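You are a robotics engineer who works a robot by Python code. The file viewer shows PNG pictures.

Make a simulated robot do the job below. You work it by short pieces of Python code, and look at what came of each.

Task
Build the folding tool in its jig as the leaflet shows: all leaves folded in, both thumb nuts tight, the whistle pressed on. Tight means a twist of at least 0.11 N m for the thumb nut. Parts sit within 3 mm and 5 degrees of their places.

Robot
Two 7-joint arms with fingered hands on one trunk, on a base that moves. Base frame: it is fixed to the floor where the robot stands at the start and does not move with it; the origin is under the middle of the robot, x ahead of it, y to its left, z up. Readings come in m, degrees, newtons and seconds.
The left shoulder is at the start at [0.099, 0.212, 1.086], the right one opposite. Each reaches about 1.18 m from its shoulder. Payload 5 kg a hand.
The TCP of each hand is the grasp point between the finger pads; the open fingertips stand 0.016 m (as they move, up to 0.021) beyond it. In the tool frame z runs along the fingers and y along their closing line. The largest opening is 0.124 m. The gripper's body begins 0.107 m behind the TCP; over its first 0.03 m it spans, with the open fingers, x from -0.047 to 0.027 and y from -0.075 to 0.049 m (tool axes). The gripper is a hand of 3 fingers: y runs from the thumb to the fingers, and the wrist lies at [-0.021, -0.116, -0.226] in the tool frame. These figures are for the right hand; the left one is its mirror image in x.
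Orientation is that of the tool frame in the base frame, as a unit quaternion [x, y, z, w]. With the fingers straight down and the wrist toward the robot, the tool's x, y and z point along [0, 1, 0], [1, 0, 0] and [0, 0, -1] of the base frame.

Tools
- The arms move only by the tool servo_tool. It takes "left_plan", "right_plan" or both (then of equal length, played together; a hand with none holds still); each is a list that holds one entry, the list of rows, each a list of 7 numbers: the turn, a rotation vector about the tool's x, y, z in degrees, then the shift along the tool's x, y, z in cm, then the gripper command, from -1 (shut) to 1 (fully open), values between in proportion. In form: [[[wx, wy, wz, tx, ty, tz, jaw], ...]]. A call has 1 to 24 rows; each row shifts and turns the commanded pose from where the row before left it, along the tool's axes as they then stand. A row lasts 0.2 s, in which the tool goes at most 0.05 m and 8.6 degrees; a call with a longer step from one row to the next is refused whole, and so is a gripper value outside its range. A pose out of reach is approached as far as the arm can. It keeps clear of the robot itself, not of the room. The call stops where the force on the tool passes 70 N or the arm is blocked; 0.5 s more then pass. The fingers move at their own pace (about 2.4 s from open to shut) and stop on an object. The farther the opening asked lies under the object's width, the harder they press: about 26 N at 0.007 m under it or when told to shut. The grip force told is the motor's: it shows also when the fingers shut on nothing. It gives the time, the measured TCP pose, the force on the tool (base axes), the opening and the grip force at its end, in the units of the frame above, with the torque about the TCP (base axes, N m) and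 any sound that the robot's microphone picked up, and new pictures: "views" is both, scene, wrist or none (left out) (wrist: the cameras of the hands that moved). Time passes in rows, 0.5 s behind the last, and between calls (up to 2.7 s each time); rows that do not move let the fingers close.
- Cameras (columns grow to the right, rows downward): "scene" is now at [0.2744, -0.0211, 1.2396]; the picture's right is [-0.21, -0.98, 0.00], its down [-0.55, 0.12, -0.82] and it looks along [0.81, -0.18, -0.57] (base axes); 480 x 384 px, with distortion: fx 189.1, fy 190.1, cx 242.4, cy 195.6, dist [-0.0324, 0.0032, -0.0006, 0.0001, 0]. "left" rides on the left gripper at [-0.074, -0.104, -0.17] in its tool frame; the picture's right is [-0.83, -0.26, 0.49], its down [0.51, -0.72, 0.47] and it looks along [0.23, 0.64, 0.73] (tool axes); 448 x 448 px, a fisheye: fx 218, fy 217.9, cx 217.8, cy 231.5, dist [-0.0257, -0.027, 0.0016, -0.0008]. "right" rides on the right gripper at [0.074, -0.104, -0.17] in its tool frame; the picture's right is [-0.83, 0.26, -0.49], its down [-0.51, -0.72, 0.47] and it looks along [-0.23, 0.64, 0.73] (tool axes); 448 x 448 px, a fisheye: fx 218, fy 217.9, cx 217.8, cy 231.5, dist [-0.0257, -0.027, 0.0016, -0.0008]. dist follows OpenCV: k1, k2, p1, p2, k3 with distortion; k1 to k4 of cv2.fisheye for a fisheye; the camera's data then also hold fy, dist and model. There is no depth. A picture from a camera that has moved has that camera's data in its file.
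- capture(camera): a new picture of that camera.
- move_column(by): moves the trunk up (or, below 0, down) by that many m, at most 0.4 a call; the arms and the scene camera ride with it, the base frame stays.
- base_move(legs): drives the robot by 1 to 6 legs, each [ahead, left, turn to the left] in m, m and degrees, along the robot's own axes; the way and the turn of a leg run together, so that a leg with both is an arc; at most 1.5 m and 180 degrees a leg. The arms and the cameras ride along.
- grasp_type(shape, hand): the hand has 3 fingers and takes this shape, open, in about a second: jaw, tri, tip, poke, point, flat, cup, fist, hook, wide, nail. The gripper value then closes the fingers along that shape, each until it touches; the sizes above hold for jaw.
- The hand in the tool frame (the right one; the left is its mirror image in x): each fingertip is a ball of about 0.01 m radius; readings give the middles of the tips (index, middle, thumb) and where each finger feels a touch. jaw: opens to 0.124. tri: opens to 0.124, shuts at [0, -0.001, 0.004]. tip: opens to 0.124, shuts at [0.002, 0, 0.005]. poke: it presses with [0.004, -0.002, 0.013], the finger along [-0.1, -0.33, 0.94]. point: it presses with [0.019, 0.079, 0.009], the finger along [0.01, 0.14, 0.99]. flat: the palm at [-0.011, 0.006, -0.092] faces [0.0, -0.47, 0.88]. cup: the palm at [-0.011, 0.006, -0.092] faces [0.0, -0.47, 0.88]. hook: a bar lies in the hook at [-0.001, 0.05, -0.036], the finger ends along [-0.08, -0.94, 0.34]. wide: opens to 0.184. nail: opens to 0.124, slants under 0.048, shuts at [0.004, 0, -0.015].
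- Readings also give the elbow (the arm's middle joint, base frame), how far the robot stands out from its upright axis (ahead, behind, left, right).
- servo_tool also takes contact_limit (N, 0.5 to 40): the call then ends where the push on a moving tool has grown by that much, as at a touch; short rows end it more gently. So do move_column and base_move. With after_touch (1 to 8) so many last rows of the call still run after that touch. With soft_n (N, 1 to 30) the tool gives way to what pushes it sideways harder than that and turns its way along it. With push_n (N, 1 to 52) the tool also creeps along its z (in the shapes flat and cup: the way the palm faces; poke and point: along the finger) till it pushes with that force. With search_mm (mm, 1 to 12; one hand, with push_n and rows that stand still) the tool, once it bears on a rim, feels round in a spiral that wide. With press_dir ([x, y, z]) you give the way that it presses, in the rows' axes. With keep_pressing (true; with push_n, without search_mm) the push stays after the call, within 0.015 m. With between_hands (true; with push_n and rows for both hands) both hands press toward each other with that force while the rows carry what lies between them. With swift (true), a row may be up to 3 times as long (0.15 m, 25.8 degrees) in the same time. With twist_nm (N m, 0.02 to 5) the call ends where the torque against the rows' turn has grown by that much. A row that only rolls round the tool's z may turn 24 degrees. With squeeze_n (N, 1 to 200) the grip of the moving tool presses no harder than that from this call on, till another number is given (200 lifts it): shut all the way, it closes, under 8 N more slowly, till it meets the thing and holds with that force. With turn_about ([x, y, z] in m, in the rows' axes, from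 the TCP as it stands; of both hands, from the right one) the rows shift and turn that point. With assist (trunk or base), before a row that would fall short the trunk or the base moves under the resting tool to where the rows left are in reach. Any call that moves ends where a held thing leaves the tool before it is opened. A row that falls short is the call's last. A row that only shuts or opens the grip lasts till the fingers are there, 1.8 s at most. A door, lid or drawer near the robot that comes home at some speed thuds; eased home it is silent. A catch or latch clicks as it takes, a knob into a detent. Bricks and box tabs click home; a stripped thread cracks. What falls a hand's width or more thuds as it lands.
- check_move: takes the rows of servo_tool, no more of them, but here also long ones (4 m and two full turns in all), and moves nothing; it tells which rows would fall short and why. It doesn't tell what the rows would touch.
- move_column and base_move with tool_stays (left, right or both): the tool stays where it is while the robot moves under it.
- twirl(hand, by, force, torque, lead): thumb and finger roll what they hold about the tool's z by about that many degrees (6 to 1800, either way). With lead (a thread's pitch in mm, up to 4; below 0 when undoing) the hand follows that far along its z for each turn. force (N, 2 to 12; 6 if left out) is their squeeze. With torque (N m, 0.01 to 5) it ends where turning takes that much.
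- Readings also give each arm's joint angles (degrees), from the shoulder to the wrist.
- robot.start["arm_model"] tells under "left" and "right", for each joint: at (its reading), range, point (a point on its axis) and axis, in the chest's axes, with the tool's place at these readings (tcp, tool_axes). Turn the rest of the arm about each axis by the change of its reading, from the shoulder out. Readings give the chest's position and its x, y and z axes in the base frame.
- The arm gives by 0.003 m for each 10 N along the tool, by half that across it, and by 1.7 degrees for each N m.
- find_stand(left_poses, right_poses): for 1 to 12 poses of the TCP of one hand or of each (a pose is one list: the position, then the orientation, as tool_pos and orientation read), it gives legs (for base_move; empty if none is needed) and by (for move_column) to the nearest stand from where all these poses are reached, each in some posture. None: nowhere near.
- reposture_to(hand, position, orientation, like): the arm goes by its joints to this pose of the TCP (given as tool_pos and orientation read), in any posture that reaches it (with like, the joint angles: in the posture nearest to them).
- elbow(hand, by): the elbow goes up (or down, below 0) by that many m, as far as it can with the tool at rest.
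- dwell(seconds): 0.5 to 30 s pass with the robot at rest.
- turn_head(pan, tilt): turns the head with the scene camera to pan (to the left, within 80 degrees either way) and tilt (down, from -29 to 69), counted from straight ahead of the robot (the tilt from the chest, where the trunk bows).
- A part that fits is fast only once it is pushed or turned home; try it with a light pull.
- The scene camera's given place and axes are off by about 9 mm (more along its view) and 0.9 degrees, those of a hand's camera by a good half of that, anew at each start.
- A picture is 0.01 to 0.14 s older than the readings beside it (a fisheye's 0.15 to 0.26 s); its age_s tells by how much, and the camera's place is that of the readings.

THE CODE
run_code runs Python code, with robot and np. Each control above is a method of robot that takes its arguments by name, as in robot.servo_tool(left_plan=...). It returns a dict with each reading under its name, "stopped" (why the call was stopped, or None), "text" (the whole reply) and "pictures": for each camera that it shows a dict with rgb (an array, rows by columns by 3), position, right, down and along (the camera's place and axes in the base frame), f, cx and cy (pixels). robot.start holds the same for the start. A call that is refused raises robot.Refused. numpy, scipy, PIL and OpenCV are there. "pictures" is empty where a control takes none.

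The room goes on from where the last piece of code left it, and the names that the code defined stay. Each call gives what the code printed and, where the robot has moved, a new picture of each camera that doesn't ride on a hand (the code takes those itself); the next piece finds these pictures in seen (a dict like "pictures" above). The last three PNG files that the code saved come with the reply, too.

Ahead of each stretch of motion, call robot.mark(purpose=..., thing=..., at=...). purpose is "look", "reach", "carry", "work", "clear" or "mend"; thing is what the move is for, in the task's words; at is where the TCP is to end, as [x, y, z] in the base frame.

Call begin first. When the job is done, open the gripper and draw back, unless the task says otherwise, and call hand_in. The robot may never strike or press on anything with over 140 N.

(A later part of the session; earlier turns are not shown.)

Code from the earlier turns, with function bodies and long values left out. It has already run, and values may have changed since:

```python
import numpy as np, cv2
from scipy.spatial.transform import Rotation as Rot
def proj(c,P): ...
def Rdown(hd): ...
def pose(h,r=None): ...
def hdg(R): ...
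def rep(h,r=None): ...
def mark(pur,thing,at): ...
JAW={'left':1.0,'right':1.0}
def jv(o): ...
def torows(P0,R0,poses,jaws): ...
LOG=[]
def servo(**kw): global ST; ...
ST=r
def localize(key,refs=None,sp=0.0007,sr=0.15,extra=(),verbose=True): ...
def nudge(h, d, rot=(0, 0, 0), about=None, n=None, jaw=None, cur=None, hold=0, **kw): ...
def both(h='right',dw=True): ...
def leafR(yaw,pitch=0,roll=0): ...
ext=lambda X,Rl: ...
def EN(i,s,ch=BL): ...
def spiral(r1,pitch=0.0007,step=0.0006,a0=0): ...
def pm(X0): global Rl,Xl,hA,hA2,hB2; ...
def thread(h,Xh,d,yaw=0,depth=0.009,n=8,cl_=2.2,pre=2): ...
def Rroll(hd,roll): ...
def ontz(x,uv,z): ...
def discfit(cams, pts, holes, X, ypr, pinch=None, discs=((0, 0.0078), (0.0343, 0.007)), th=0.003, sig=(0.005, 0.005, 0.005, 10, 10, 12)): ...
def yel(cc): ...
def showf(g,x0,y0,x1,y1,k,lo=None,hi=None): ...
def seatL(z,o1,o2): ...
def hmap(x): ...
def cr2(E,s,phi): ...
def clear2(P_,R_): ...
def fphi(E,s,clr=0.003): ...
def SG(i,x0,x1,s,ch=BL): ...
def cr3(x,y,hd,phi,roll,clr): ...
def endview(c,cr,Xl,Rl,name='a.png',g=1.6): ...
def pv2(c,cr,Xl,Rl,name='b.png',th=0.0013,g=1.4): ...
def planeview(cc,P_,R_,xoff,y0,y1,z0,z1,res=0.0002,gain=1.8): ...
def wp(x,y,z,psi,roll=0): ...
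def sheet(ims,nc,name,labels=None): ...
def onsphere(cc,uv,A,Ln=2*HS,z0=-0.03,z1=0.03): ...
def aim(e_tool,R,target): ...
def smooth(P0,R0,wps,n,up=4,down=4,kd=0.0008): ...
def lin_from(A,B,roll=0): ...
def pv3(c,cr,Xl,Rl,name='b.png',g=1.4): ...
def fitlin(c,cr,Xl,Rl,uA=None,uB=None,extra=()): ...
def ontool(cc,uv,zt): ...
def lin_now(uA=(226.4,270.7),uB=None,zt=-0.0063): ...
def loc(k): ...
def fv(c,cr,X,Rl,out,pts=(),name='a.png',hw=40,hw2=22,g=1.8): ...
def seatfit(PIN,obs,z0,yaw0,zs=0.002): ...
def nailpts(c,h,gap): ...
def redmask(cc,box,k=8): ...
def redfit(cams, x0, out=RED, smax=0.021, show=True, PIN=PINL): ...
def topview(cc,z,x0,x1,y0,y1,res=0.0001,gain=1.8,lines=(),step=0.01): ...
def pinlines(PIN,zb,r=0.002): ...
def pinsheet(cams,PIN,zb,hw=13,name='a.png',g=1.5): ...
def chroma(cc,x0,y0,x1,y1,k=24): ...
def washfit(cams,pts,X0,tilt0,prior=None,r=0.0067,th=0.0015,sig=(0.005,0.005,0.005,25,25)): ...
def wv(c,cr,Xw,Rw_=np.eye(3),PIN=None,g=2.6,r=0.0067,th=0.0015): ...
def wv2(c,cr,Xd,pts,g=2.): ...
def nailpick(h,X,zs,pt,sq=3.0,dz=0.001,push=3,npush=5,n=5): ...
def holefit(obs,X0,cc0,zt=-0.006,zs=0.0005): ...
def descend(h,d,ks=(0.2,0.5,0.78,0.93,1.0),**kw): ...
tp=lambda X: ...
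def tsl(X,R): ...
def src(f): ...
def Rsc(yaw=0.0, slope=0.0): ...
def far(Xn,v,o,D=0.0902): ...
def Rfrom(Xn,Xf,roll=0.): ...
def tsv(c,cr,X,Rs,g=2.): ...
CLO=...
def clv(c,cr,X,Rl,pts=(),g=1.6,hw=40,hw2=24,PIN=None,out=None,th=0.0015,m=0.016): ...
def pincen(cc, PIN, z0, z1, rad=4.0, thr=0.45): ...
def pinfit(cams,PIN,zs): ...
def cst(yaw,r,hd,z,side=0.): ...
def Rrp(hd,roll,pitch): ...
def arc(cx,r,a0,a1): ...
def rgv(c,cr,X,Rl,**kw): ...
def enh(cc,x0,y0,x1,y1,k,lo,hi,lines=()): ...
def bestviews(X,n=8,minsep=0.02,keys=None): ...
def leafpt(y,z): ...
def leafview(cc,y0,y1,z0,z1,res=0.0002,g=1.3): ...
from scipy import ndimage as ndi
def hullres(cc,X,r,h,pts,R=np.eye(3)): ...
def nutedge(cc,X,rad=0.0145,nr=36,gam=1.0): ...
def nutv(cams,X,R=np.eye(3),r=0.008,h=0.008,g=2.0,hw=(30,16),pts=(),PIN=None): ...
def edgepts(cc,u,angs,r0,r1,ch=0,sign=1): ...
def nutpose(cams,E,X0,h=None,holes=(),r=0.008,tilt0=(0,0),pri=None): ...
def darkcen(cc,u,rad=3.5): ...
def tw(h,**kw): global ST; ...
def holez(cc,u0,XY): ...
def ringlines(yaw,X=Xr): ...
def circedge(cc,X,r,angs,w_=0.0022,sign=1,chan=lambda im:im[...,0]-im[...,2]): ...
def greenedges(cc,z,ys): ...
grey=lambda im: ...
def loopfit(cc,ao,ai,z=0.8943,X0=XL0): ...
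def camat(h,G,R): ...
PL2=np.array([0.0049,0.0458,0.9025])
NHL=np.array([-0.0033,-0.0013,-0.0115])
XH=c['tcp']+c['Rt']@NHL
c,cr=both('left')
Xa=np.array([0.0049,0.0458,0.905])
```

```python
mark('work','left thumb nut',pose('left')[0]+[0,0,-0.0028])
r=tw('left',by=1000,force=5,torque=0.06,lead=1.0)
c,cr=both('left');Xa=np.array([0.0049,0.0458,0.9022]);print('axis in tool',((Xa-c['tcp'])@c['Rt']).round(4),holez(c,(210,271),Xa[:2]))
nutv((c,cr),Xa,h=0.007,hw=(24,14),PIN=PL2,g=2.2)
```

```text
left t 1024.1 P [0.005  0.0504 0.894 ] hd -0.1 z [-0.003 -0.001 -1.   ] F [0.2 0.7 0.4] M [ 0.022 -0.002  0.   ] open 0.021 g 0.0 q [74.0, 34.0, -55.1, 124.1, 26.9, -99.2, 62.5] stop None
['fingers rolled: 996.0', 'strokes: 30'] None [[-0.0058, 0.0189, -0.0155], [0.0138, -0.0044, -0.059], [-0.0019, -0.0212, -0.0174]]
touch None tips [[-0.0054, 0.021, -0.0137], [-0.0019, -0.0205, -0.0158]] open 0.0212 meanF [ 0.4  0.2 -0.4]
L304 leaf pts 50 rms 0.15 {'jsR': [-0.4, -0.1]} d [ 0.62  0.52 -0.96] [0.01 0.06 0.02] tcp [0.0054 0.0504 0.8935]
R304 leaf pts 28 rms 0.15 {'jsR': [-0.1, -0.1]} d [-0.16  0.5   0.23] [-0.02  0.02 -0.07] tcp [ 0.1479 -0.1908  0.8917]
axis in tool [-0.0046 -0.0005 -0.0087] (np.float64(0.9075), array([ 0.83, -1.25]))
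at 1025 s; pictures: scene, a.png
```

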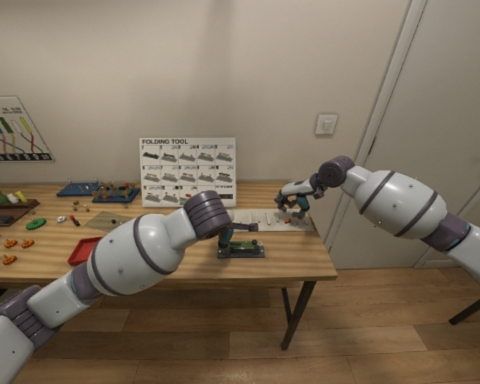

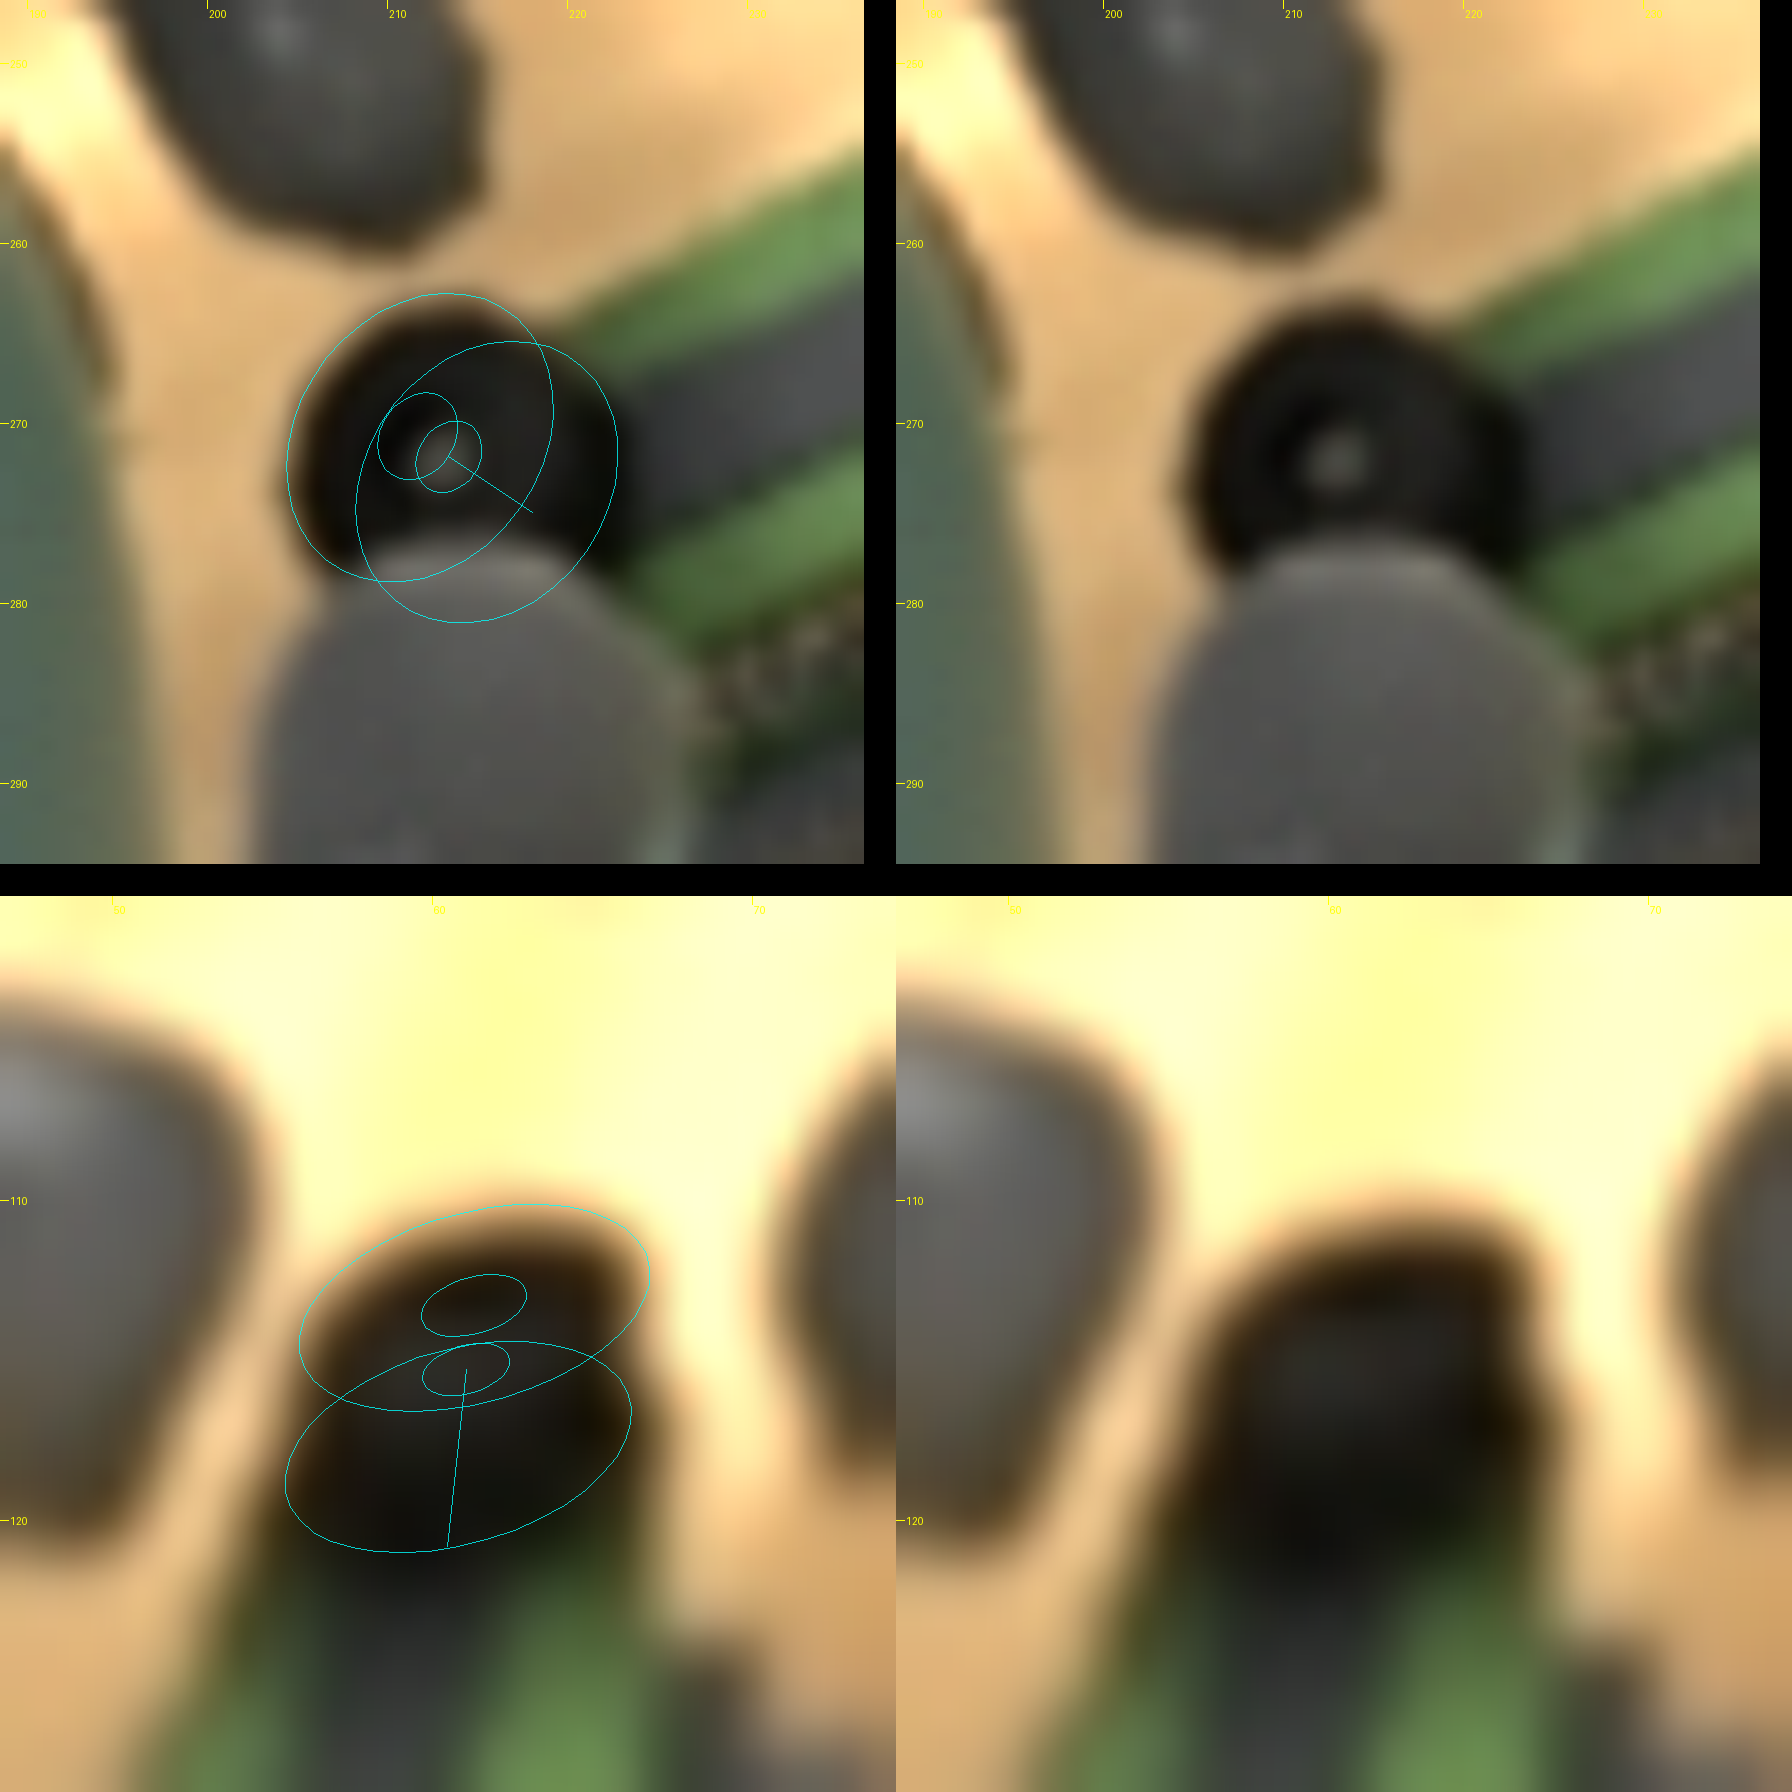

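```python
mark('work','left thumb nut',pose('left')[0]+[0,0,-0.0037])
JAW['left']=jv(0.021)
r=nudge('left',[0.0004,-0.0002,-0.0036],n=2)
c,cr=both('left');Xa=np.array([0.0049,0.0458,0.902]);print('axis in tool',((Xa-c['tcp'])@c['Rt']).round(4))
```

```text
left t 1025.3 P [0.0045 0.0496 0.8907] hd -0.3 z [-0.003 -0.001 -1.   ] F [ 0.1 -0.1 -0.2] M [ 0.013 -0.006  0.   ] open 0.0207 g 0.0 q [73.7, 34.0, -55.2, 124.0, 26.6, -98.9, 62.5] stop None
touch None tips [[-0.0046, 0.02, -0.0142], [-0.0019, -0.0205, -0.0158]] open 0.0207 meanF [ 0.1  0.3 -0.2]
L305 leaf pts 50 rms 0.11 {'jsR': [-0.3, -0.0]} d [ 0.27  0.77 -0.53] [0.03 0.02 0.06] tcp [0.0056 0.0503 0.8898]
R305 leaf pts 28 rms 0.15 {'jsR': [-0.1, -0.1]} d [-0.19  0.41  0.21] [-0.02  0.02 -0.07] tcp [ 0.1479 -0.1908  0.8917]
axis in tool [-0.0045 -0.0007 -0.0122]
at 1026 s; pictures: scene
```

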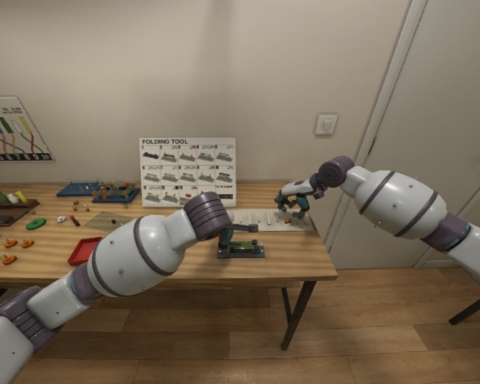

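```python
r=tw('left',by=720,force=8,torque=0.16,lead=0.2)
c,cr=both('left');Xa=np.array([0.0049,0.0458,0.901]);print('axis in tool',((Xa-c['tcp'])@c['Rt']).round(4))
nutv((c,cr),Xa,h=0.007,hw=(24,14),PIN=PL2,g=2.2)
sheet([topview(c,0.8943,-0.02,0.03,-0.08,0.07,0.00008,1.7,step=0.005),topview(cr,0.8943,-0.02,0.03,-0.08,0.07,0.00008,1.7,step=0.005)],1,'b.png')
```

```text
left t 1119.1 P [0.001  0.045  0.8909] hd 20.2 z [ 0.003  0.001 -1.   ] F [-0.1 -0.4 -0.6] M [ 0.004  0.045 -0.01 ] open 0.0376 g 0.1 q [98.2, 35.5, -83.4, 122.5, 37.1, -102.9, 100.1] stop the twist at the wrist rose to the torque asked for
['fingers rolled: 713.0', 'strokes: 21', 'stopped: the twist at the wrist rose to the torque asked for'] None [[-0.0041, 0.0287, -0.0146], [0.0121, -0.0045, -0.0563], [-0.0033, -0.0289, -0.0156]]
touch None tips [[-0.0041, 0.0287, -0.0146], [-0.0033, -0.0289, -0.0156]] open 0.0376 meanF [-0.1 -0.1 -0.3]
L306 leaf pts 64 rms 0.1 {'jsR': [-0.3, -0.2]} d [ 0.71  0.36 -0.28] [-0.04 -0.06  0.09] tcp [0.0017 0.0452 0.8909]
R306 leaf pts 27 rms 0.15 {'jsR': [-0.1, -0.1]} d [-0.28  0.78  0.39] [-0.02  0.02 -0.05] tcp [ 0.1478 -0.1906  0.8918]
axis in tool [-0.0005  0.0032 -0.0101]
at 1120 s; pictures: scene, a.png, b.png
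```

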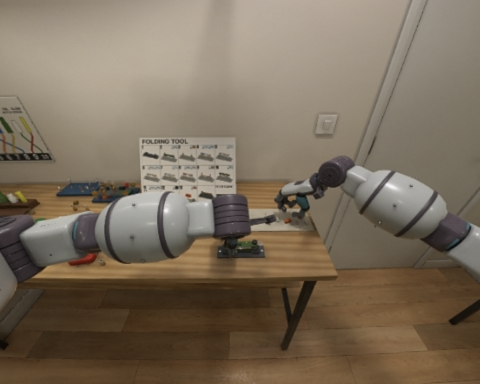

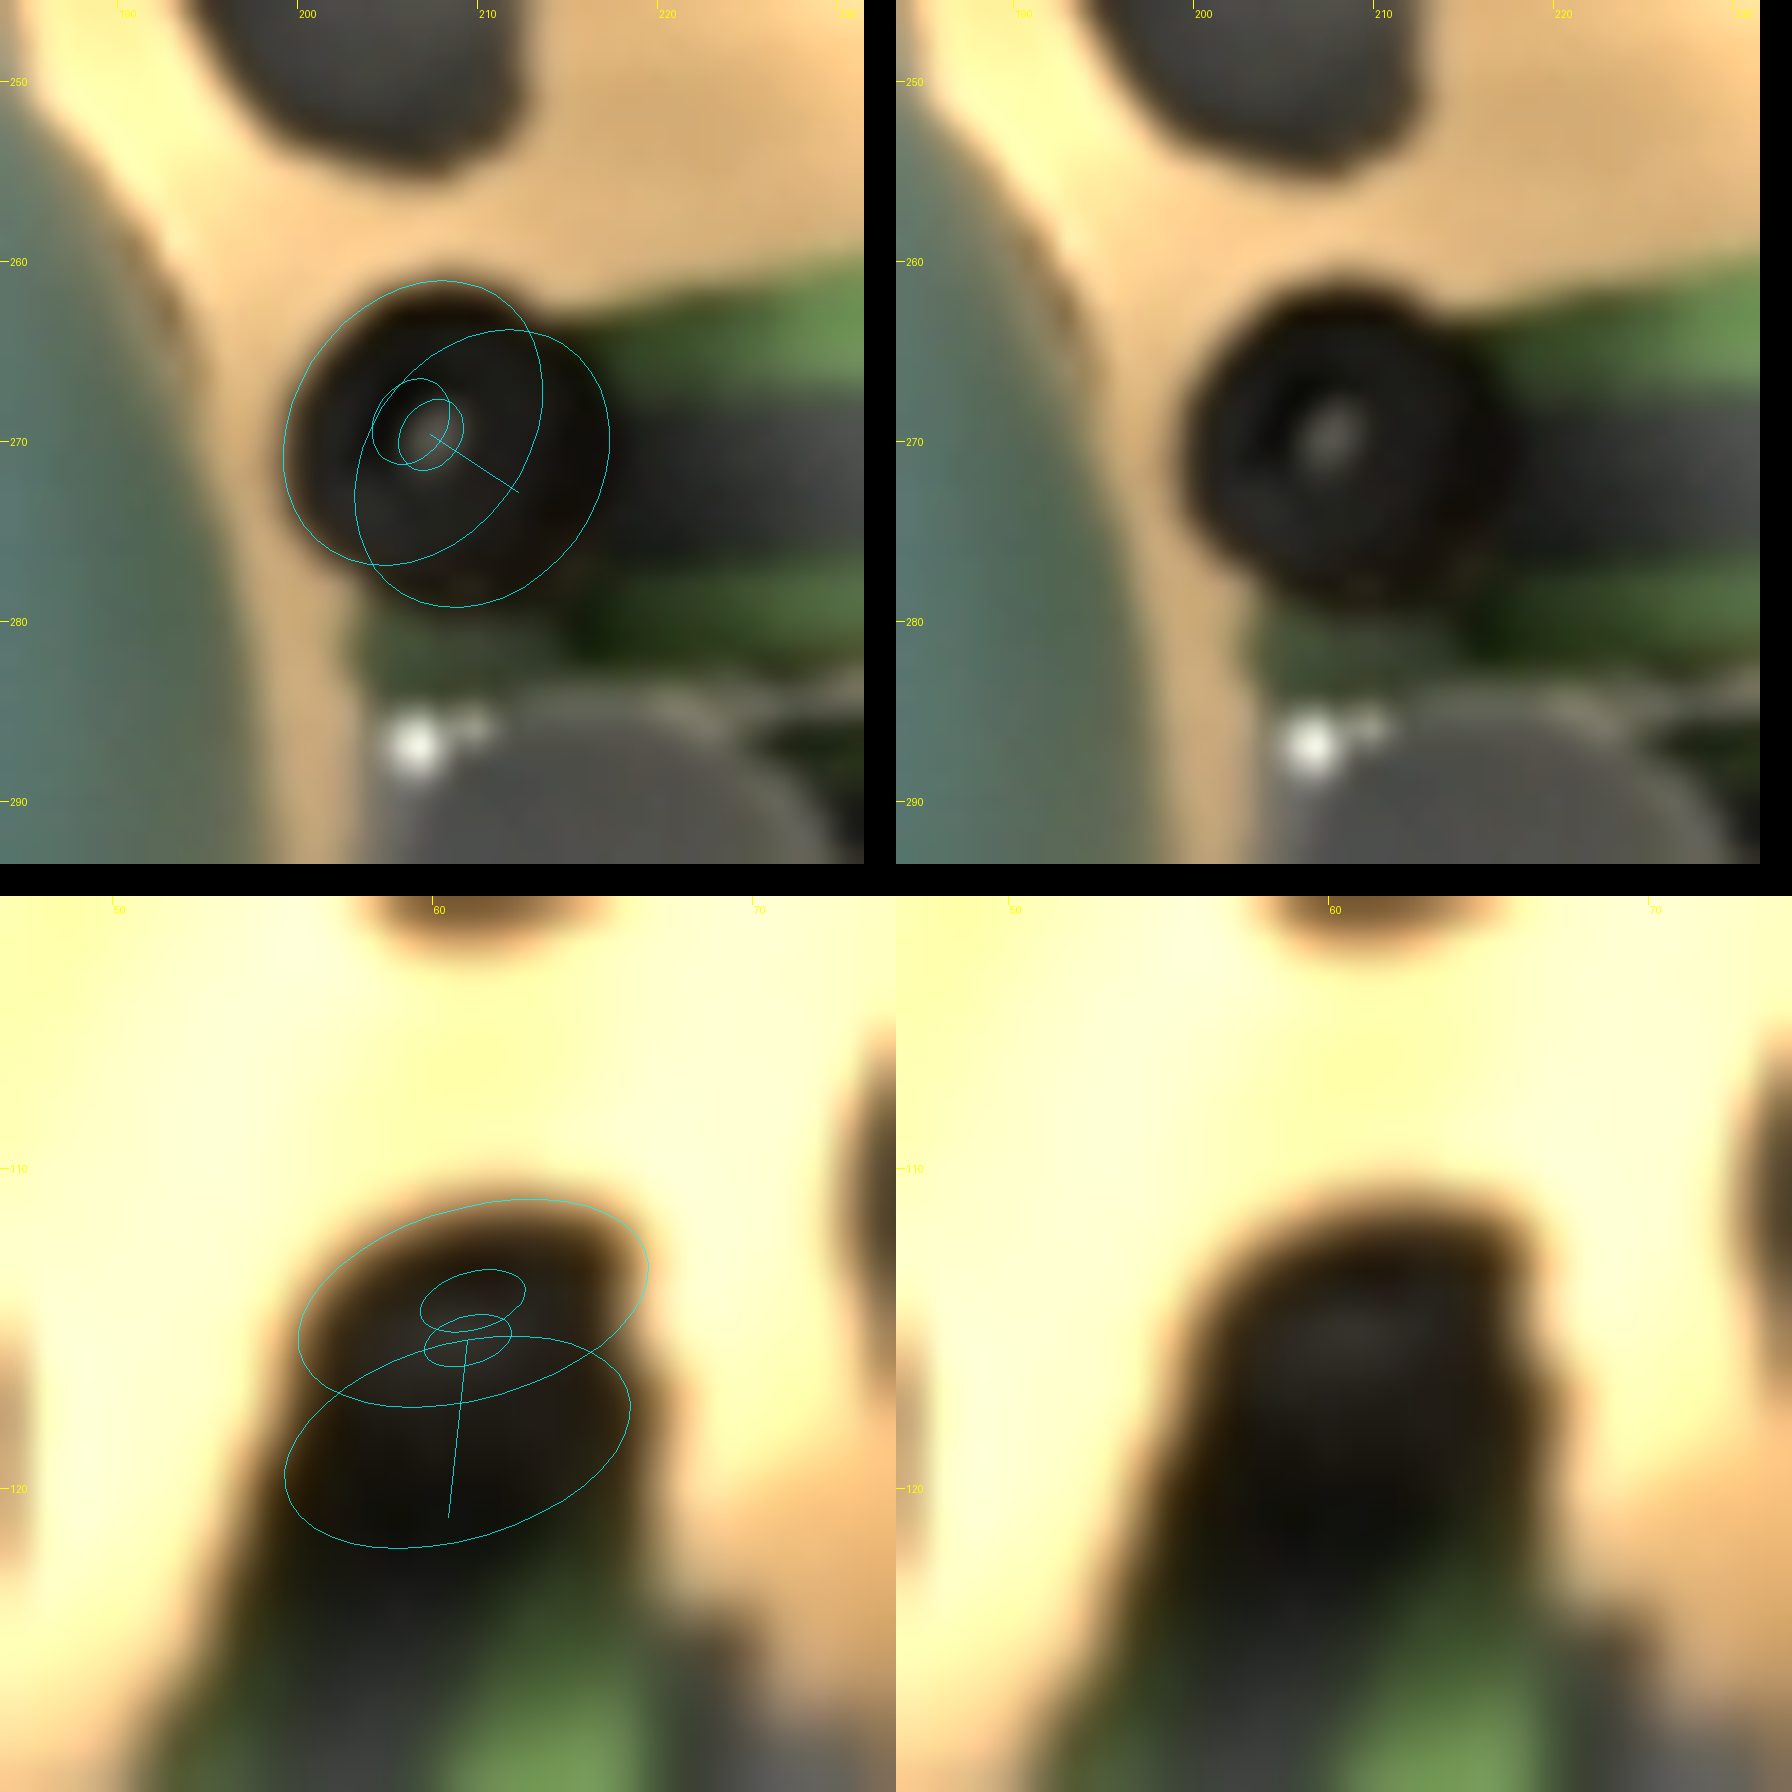

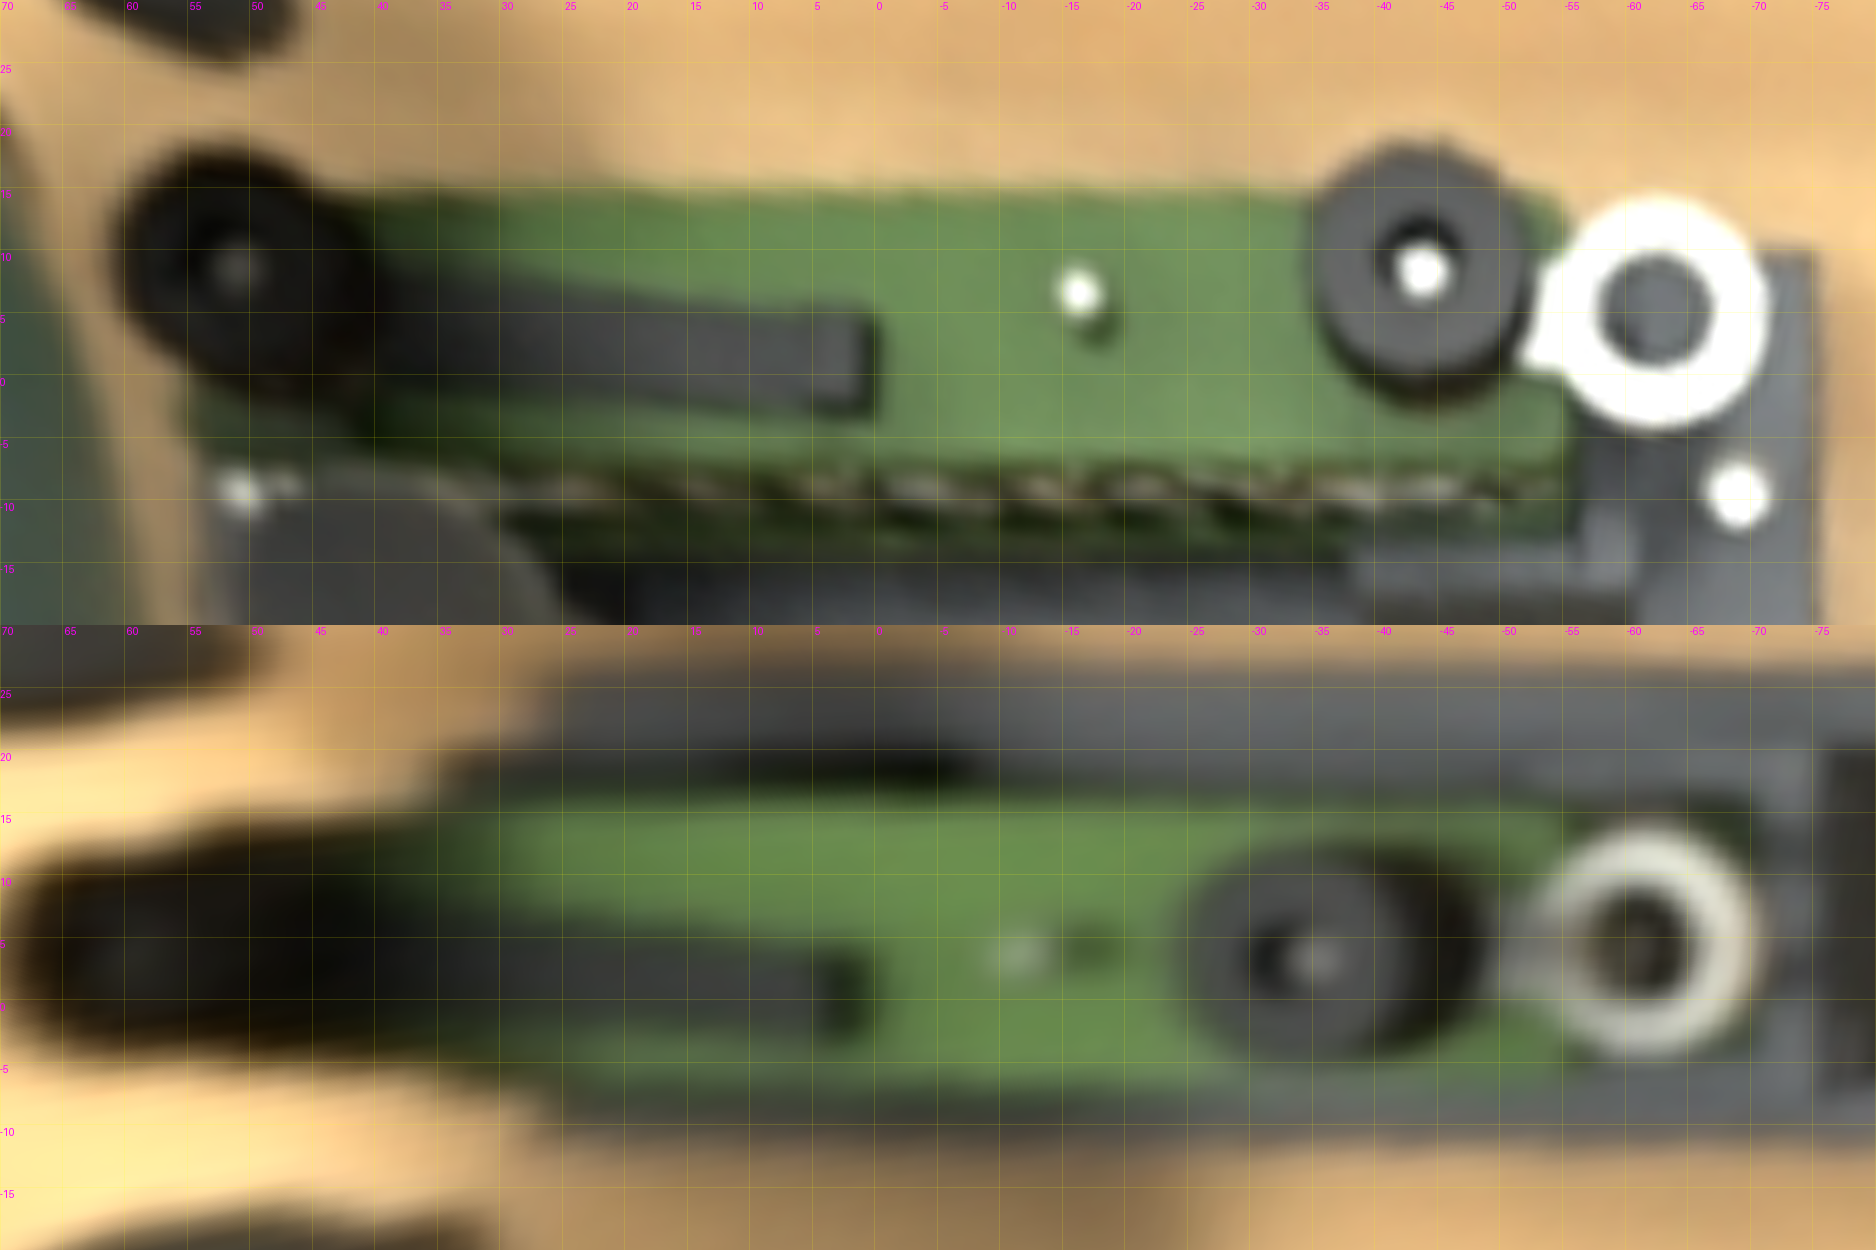

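```python
for kw,rr_ in LOG:
    if 'left_plan' in kw and 'push_n' in kw and rr_.get('left_shape')=='nail' and rr_.get('left_touch'):
        Pp,Rp=pose('left',rr_);hd=hdg(Rp);e=Rot.from_matrix(Rdown(hd).T@Rp).as_euler('XYZ',degrees=True)
        print(rr_['t'],Pp.round(4),round(hd),e.round(1),rr_['left_opening'],rr_['left_touch'])
def clipedges(cc,ys,z=0.8942):
    im=cc['rgb'].astype(float);S=im[...,1]-0.5*(im[...,0]+im[...,2]);o=[]
    for y in ys:
        xs=np.linspace(-0.0055,0.0135,191);v=0
        for dy in (-0.001,0,0.001):
            q=proj(cc,np.c_[xs,0*xs+y+dy,0*xs+z]);v=v+ndi.map_coordinates(S,[q[:,1],q[:,0]],order=3)
        g=np.gradient(v);m=np.argmin(ndi.gaussian_filter1d(v,25));o.append((y,xs[np.argmin(g[:m])],xs[m+np.argmax(g[m:])]))
    o=np.array(o);mid=o[:,1:].mean(1);p=np.polyfit(o[:,0],mid,1);print('clip mid',(mid*1000).round(1),'w',((o[:,2]-o[:,1])*1000).round(1),'slope deg',np.degrees(p[0]).round(1));return o
clipedges(c,[0.03,0.025,0.02,0.015,0.01,0.006]);clipedges(cr,[0.03,0.025,0.02,0.015,0.01,0.006])
clipedges(localize('R295',verbose=False),[0.03,0.025,0.02,0.015,0.01,0.006]);clipedges(localize('L305',verbose=False),[0.03,0.025,0.02,0.015,0.01,0.006])
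print(CLO.min(0),CLO.max(0))
```

```text
167.9 [ 0.1641 -0.0828  0.8502] 7 [-0.2  0.1  0. ] 0.047 [[-0.0078, 0.0277, -0.005], None, None]
169.0 [ 0.164  -0.0823  0.8502] 7 [-0.3 -0.1  0. ] 0.041 [[-0.0038, 0.0256, -0.0059], None, [-0.002, -0.0241, -0.0064]]
173.3 [ 0.0549 -0.0903  0.8495] 1 [ 0.  -0.3 -0. ] 0.0407 [[-0.0019, 0.025, -0.0063], None, [-0.0007, -0.0236, -0.0058]]
181.5 [ 0.0554 -0.0953  0.8442] -90 [-0.3  0.2 -0. ] 0.0142 [[-0.0104, 0.0106, -0.005], None, None]
182.8 [ 0.0542 -0.095   0.8446] -90 [-0.2  0.2 -0. ] 0.0046 [[-0.0043, 0.0048, -0.0064], None, [0.0012, -0.0061, -0.0056]]
222.3 [0.1096 0.2003 0.8498] -88 [-0.4  0.2 -0. ] 0.023 [[-0.0104, 0.0152, -0.0048], None, [0.0009, -0.017, -0.0048]]
223.0 [0.1087 0.1999 0.8512] -88 [-0.4  0.2 -0. ] 0.0138 [[-0.0054, 0.0104, -0.0047], None, [0.0018, -0.0098, -0.0059]]
248.3 [0.0214 0.1878 0.8448] -87 [-0.5  0.1  0. ] 0.0248 [[-0.0102, 0.0165, -0.0054], None, None]
249.6 [0.0212 0.1876 0.8444] -87 [-0.4 -0.1  0. ] 0.0132 [[-0.0043, 0.0086, -0.0058], None, [-0.0029, -0.0119, -0.0068]]
304.4 [0.1522 0.2788 0.8502] 15 [-0.2  0.  -0. ] 0.048 [[-0.008, 0.029, -0.0055], None, None]
305.5 [0.1523 0.2788 0.8506] 15 [-0.1 -0.1  0. ] 0.0405 [[-0.0033, 0.0251, -0.006], None, [-0.0012, -0.0232, -0.0067]]
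348.1 [0.0092 0.1982 0.8458] 0 [ 0.  -0.3 -0. ] 0.0153 [[-0.0103, 0.0113, -0.0051], None, None]
349.6 [0.0093 0.1986 0.8449] 0 [ 0.2 -0.   0. ] 0.0033 [[-0.0013, 0.0053, -0.0073], None, [0.0005, -0.0061, -0.0067]]
360.8 [ 0.0049 -0.0267  0.8836] 2 [-0.2  0.   0. ] 0.0024 [[-0.002, 0.0024, -0.007], None, [-0.0016, -0.0052, -0.0081]]
478.8 [0.178  0.129  0.8498] -5 [-0.1 -0.1 -0. ] 0.0473 [[-0.0084, 0.0279, -0.0053], None, None]
479.9 [0.1779 0.1291 0.8496] -5 [-0.1 -0.1 -0. ] 0.0413 [[-0.0052, 0.0255, -0.0062], None, [-0.003, -0.0246, -0.0067]]
491.2 [0.0398 0.1258 0.8448] -61 [ 0.1  0.  -0. ] 0.0159 [[-0.01, 0.0103, -0.0047], None, None]
492.5 [0.0397 0.1257 0.8453] -61 [ 0.1  0.  -0. ] 0.0043 [[-0.0052, 0.0053, -0.0059], None, [0.0029, -0.0064, -0.0059]]
951.2 [-0.0432  0.1486  0.8449] 0 [ 0.1 -0.1  0. ] 0.0278 [[-0.0102, 0.0189, -0.0051], None, None]
952.9 [-0.0431  0.1487  0.8446] 0 [ 0.1 -0.1  0. ] 0.0123 [[-0.0085, 0.0068, -0.0096], None, [-0.0016, -0.0102, -0.0148]]
clip mid [3.7 2.7 2.1 1.8 1.5 1.4] w [10.1  9.4  8.8  8.6  8.1  9. ] slope deg 5.3
clip mid [2.7 2.4 3.  1.6 1.6 0.8] w [8.8 7.8 8.2 7.9 7.8 7. ] slope deg 4.5
clip mid [5.4 5.1 5.2 5.1 5.1 5.1] w [ 9.6 10.4  9.   8.8  9.1  8. ] slope deg 0.5
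clip mid [3.8 3.4 3.4 2.4 1.8 2. ] w [9.6 9.7 9.2 9.1 8.7 8.7] slope deg 4.8
[-0.007  -0.0069  0.    ] [0.047  0.0069 0.    ]
at 1120 s; pictures: none, as the robot has not moved
```

```python
for k in ('L300','L301','L302','L303','L304'): print(k,end=' ');clipedges(localize(k,verbose=False),[0.025,0.02,0.015,0.01,0.006])
Rg=Rrp(0,1.0,-3);print(Rg[:,2])
NLL=np.array([-0.0042,-0.0016,-0.0055])
G=np.array([0.0018,0.004,0.9005])-Rg@NLL
P0,R0=pose('left');G-=(c['tcp']-P0)*[1,1,0]
poses=smooth(P0,R0,[(P0+[0,0,0.015],R0),(np.array([G[0],0.022,0.907]),Rrp(6,0.7,-2)),(G,Rg)],10,2,3,kd=0.0012)
JAW['left']=jv(0.007)
rows=torows(P0,R0,poses,[jv(0.0376)]*3+[JAW['left']]*7)
print(np.round([p[0] for p in poses],4))
mark('mend','black clip',G)
r=servo(left_plan=[rows]);rep('left')
c,cr=both('left')
Xc=np.array([0.0049,0.0458,0.8938]);Rc=leafR(-95)
npt=lambda c,gap:[c['tcp']+c['Rt']@(NLL+[0,s*gap/2,0]) for s in (1,-1)]
print(npt(c,ST['left_opening']+0.007))
clv(c,cr,Xc,Rc,pts=npt(c,ST['left_opening']+0.007),m=0.04,hw=26,hw2=20,g=2.0)
```

```text
L300 clip mid [4.3 3.5 3.4 3.5 3.2] w [9.6 9.8 9.9 9.3 9.3] slope deg 2.7
L301 clip mid [3.8 3.5 2.8 3.  2.8] w [9.9 9.5 8.6 9.4 8.3] slope deg 3.1
L302 clip mid [3.1 3.6 3.1 2.9 2.7] w [9.4 9.5 9.  8.9 9.3] slope deg 1.6
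L303 clip mid [3.5 3.4 3.2 3.1 3.2] w [9.  9.5 9.2 9.  8.9] slope deg 0.9
L304 clip mid [3.2 2.8 2.8 2.2 2.3] w [9.9 8.8 9.9 8.3 8.7] slope deg 2.7
[ 0.0174 -0.0523 -0.9985]
[[0.0009 0.0452 0.8945]
 [0.0009 0.0452 0.9018]
 [0.0012 0.0428 0.9064]
 [0.0018 0.0365 0.9068]
 [0.0024 0.0296 0.907 ]
 [0.0027 0.0226 0.907 ]
 [0.0027 0.0162 0.9037]
 [0.0027 0.0121 0.8994]
 [0.0027 0.0093 0.8963]
 [0.0027 0.0079 0.8948]]
left t 1122.0 P [0.0032 0.0063 0.895 ] hd 0.2 z [ 0.015 -0.056 -0.998] F [-0.2 -0.1 -0.1] M [ 0.007 -0.019 -0.01 ] open 0.0076 g 0.1 q [98.3, 37.5, -83.5, 123.3, 36.5, -87.1, 85.4] stop None
touch None tips [[-0.0058, 0.014, -0.0136], [-0.003, -0.015, -0.0161]] open 0.0075 meanF [-0.2 -0.  -0. ]
L307 leaf pts 44 rms 0.09 {'jsR': [-0.3, -0.1]} d [ 0.97  1.37 -0.3 ] [0.03 0.07 0.06] tcp [0.0046 0.0075 0.8947]
R307 leaf pts 28 rms 0.15 {'jsR': [-0.1, -0.1]} d [-0.19  0.45  0.23] [-0.02  0.02 -0.07] tcp [ 0.1479 -0.1908  0.8917]
[array([0.0102, 0.0036, 0.9006]), array([-0.0043,  0.0035,  0.9003])]
at 1123 s; pictures: scene, a.png
```

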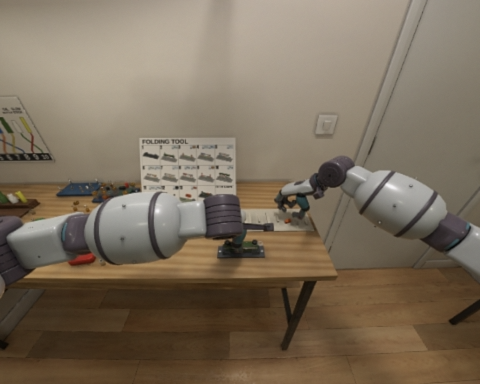

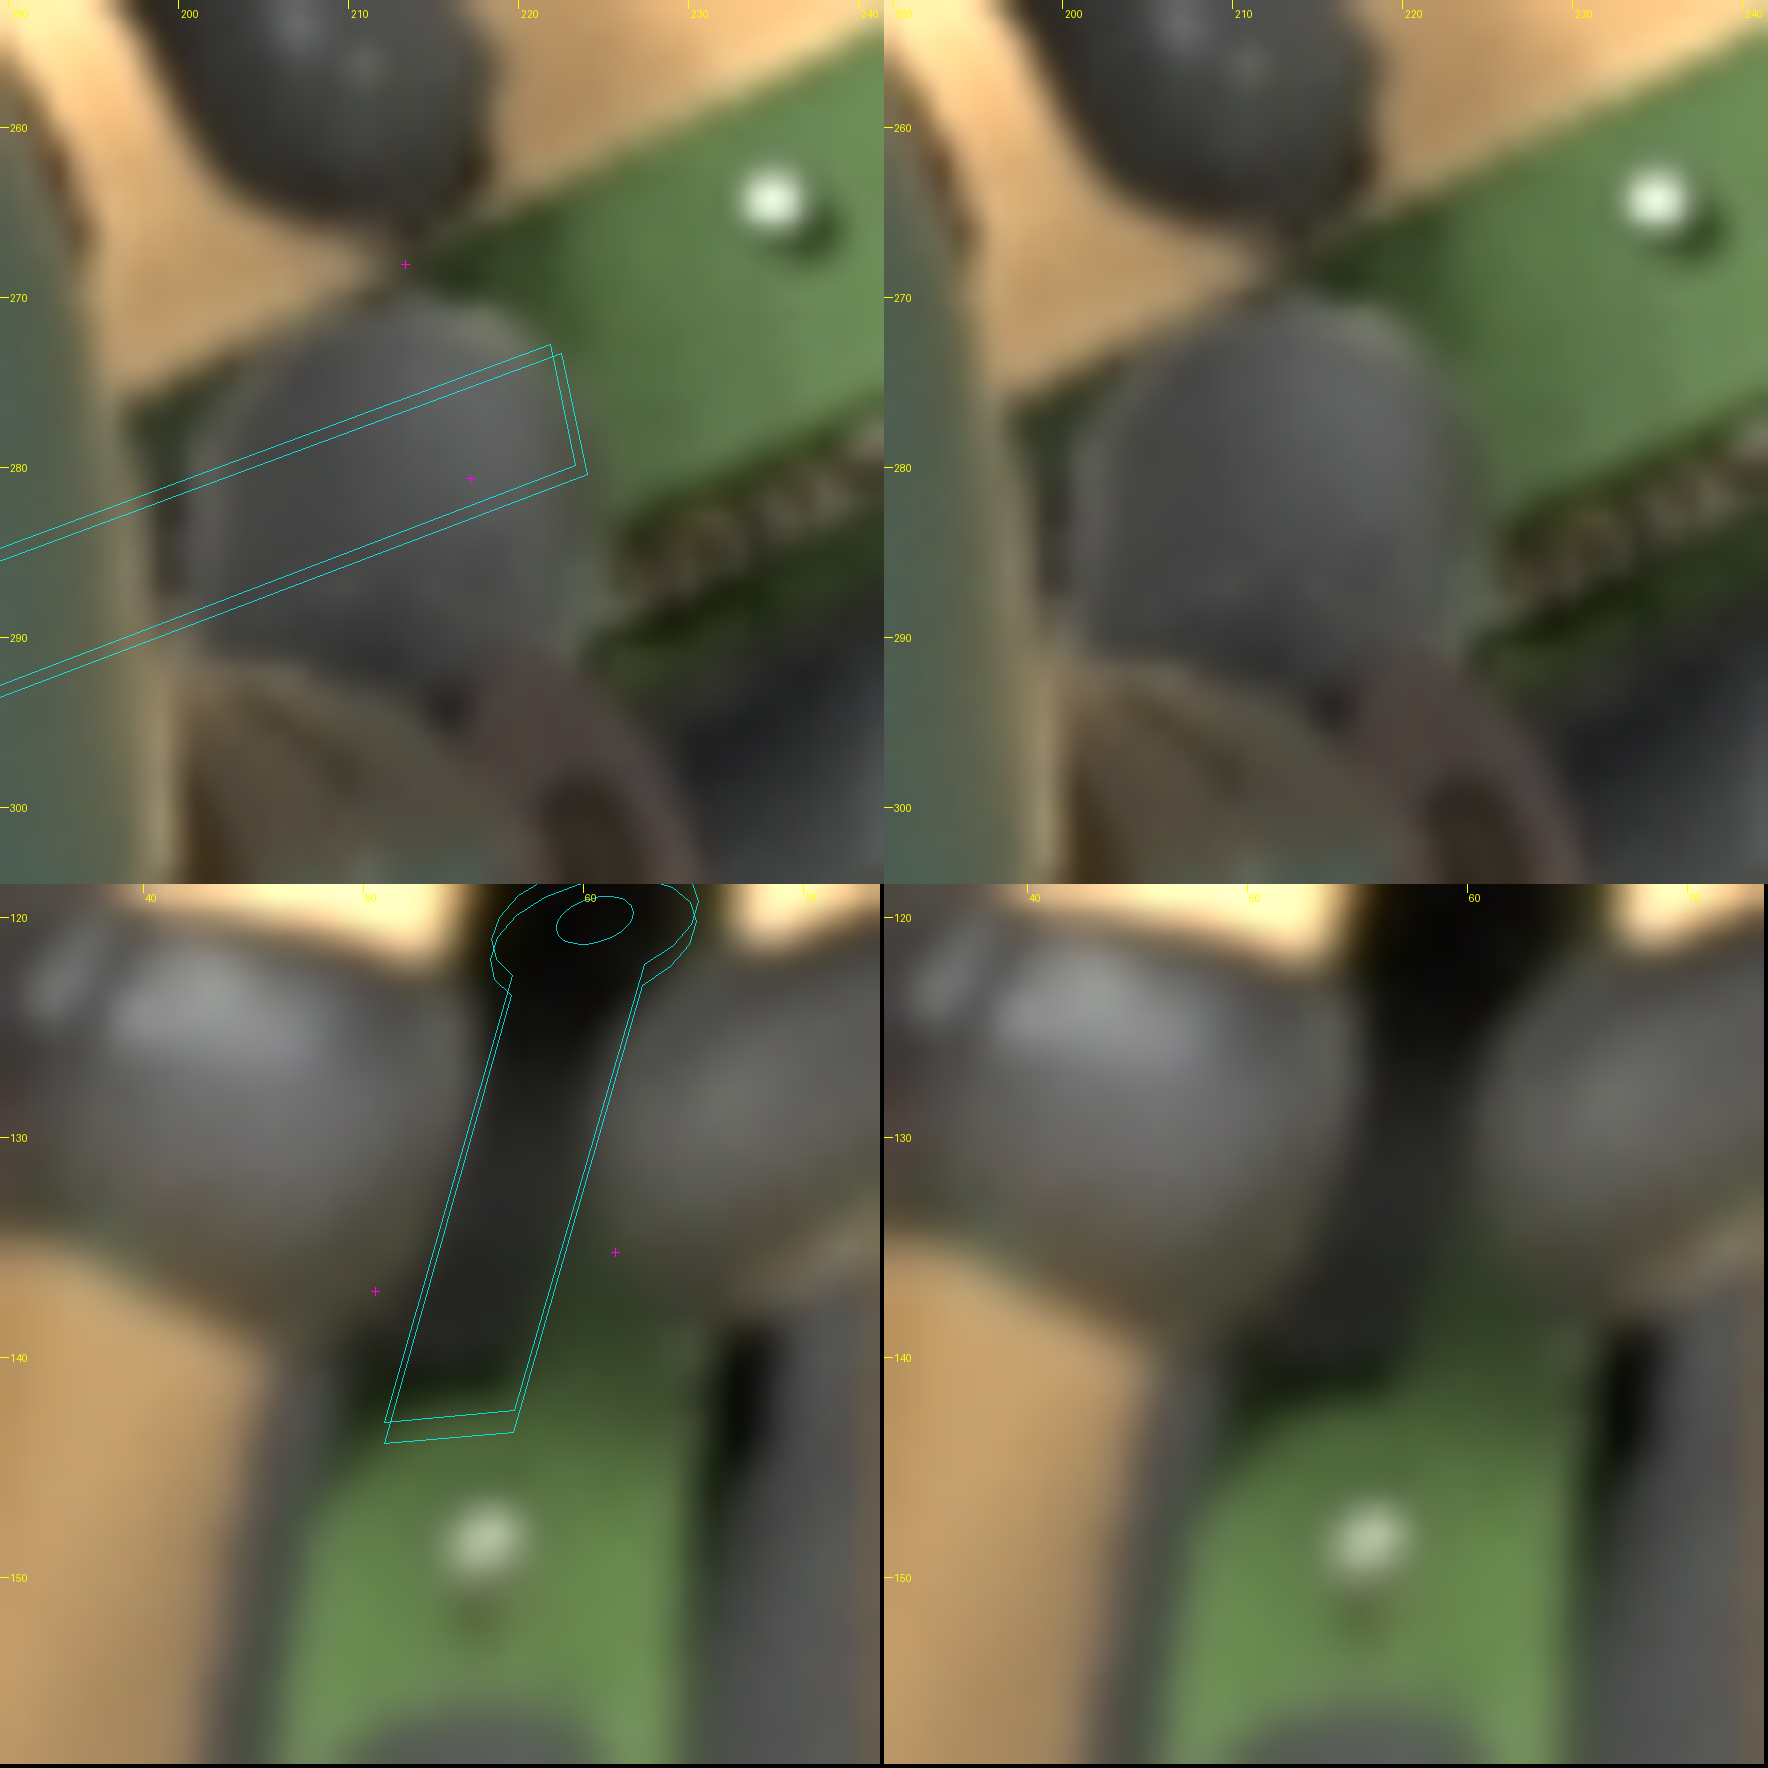

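```python
mark('mend','black clip',pose('left')[0]+[-0.0016,0,-0.0072])
r=descend('left',[-0.0016,0,-0.0074],ks=(0.25,0.5,0.7,0.85,0.94,1.0),contact_limit=1.5)
c,cr=both('left')
print(npt(c,ST['left_opening']+0.007))
clv(c,cr,Xc,Rc,pts=npt(c,ST['left_opening']+0.007),m=0.04,hw=26,hw2=20,g=2.0)
```

```text
left t 1124.2 P [0.0006 0.0056 0.8879] hd 0.2 z [ 0.017 -0.057 -0.998] F [-0.2 -0.8  0.2] M [-0.028 -0.011 -0.01 ] open 0.0075 g 0.1 q [98.6, 37.6, -84.7, 123.4, 36.1, -86.6, 86.3] stop None
touch None tips [[-0.0058, 0.0146, -0.0145], [-0.0022, -0.0142, -0.0152]] open 0.0073 meanF [0.  0.1 0.2]
L308 leaf pts 44 rms 0.12 {'jsR': [-0.4, -0.1]} d [1.72 1.31 0.01] [0.   0.08 0.07] tcp [0.0026 0.0073 0.888 ]
R308 leaf pts 28 rms 0.15 {'jsR': [-0.1, -0.1]} d [-0.18  0.35  0.21] [-0.02  0.02 -0.07] tcp [ 0.1478 -0.1909  0.8917]
[array([0.0081, 0.0034, 0.8938]), array([-0.0062,  0.0034,  0.8936])]
at 1125 s; pictures: scene, a.png
```

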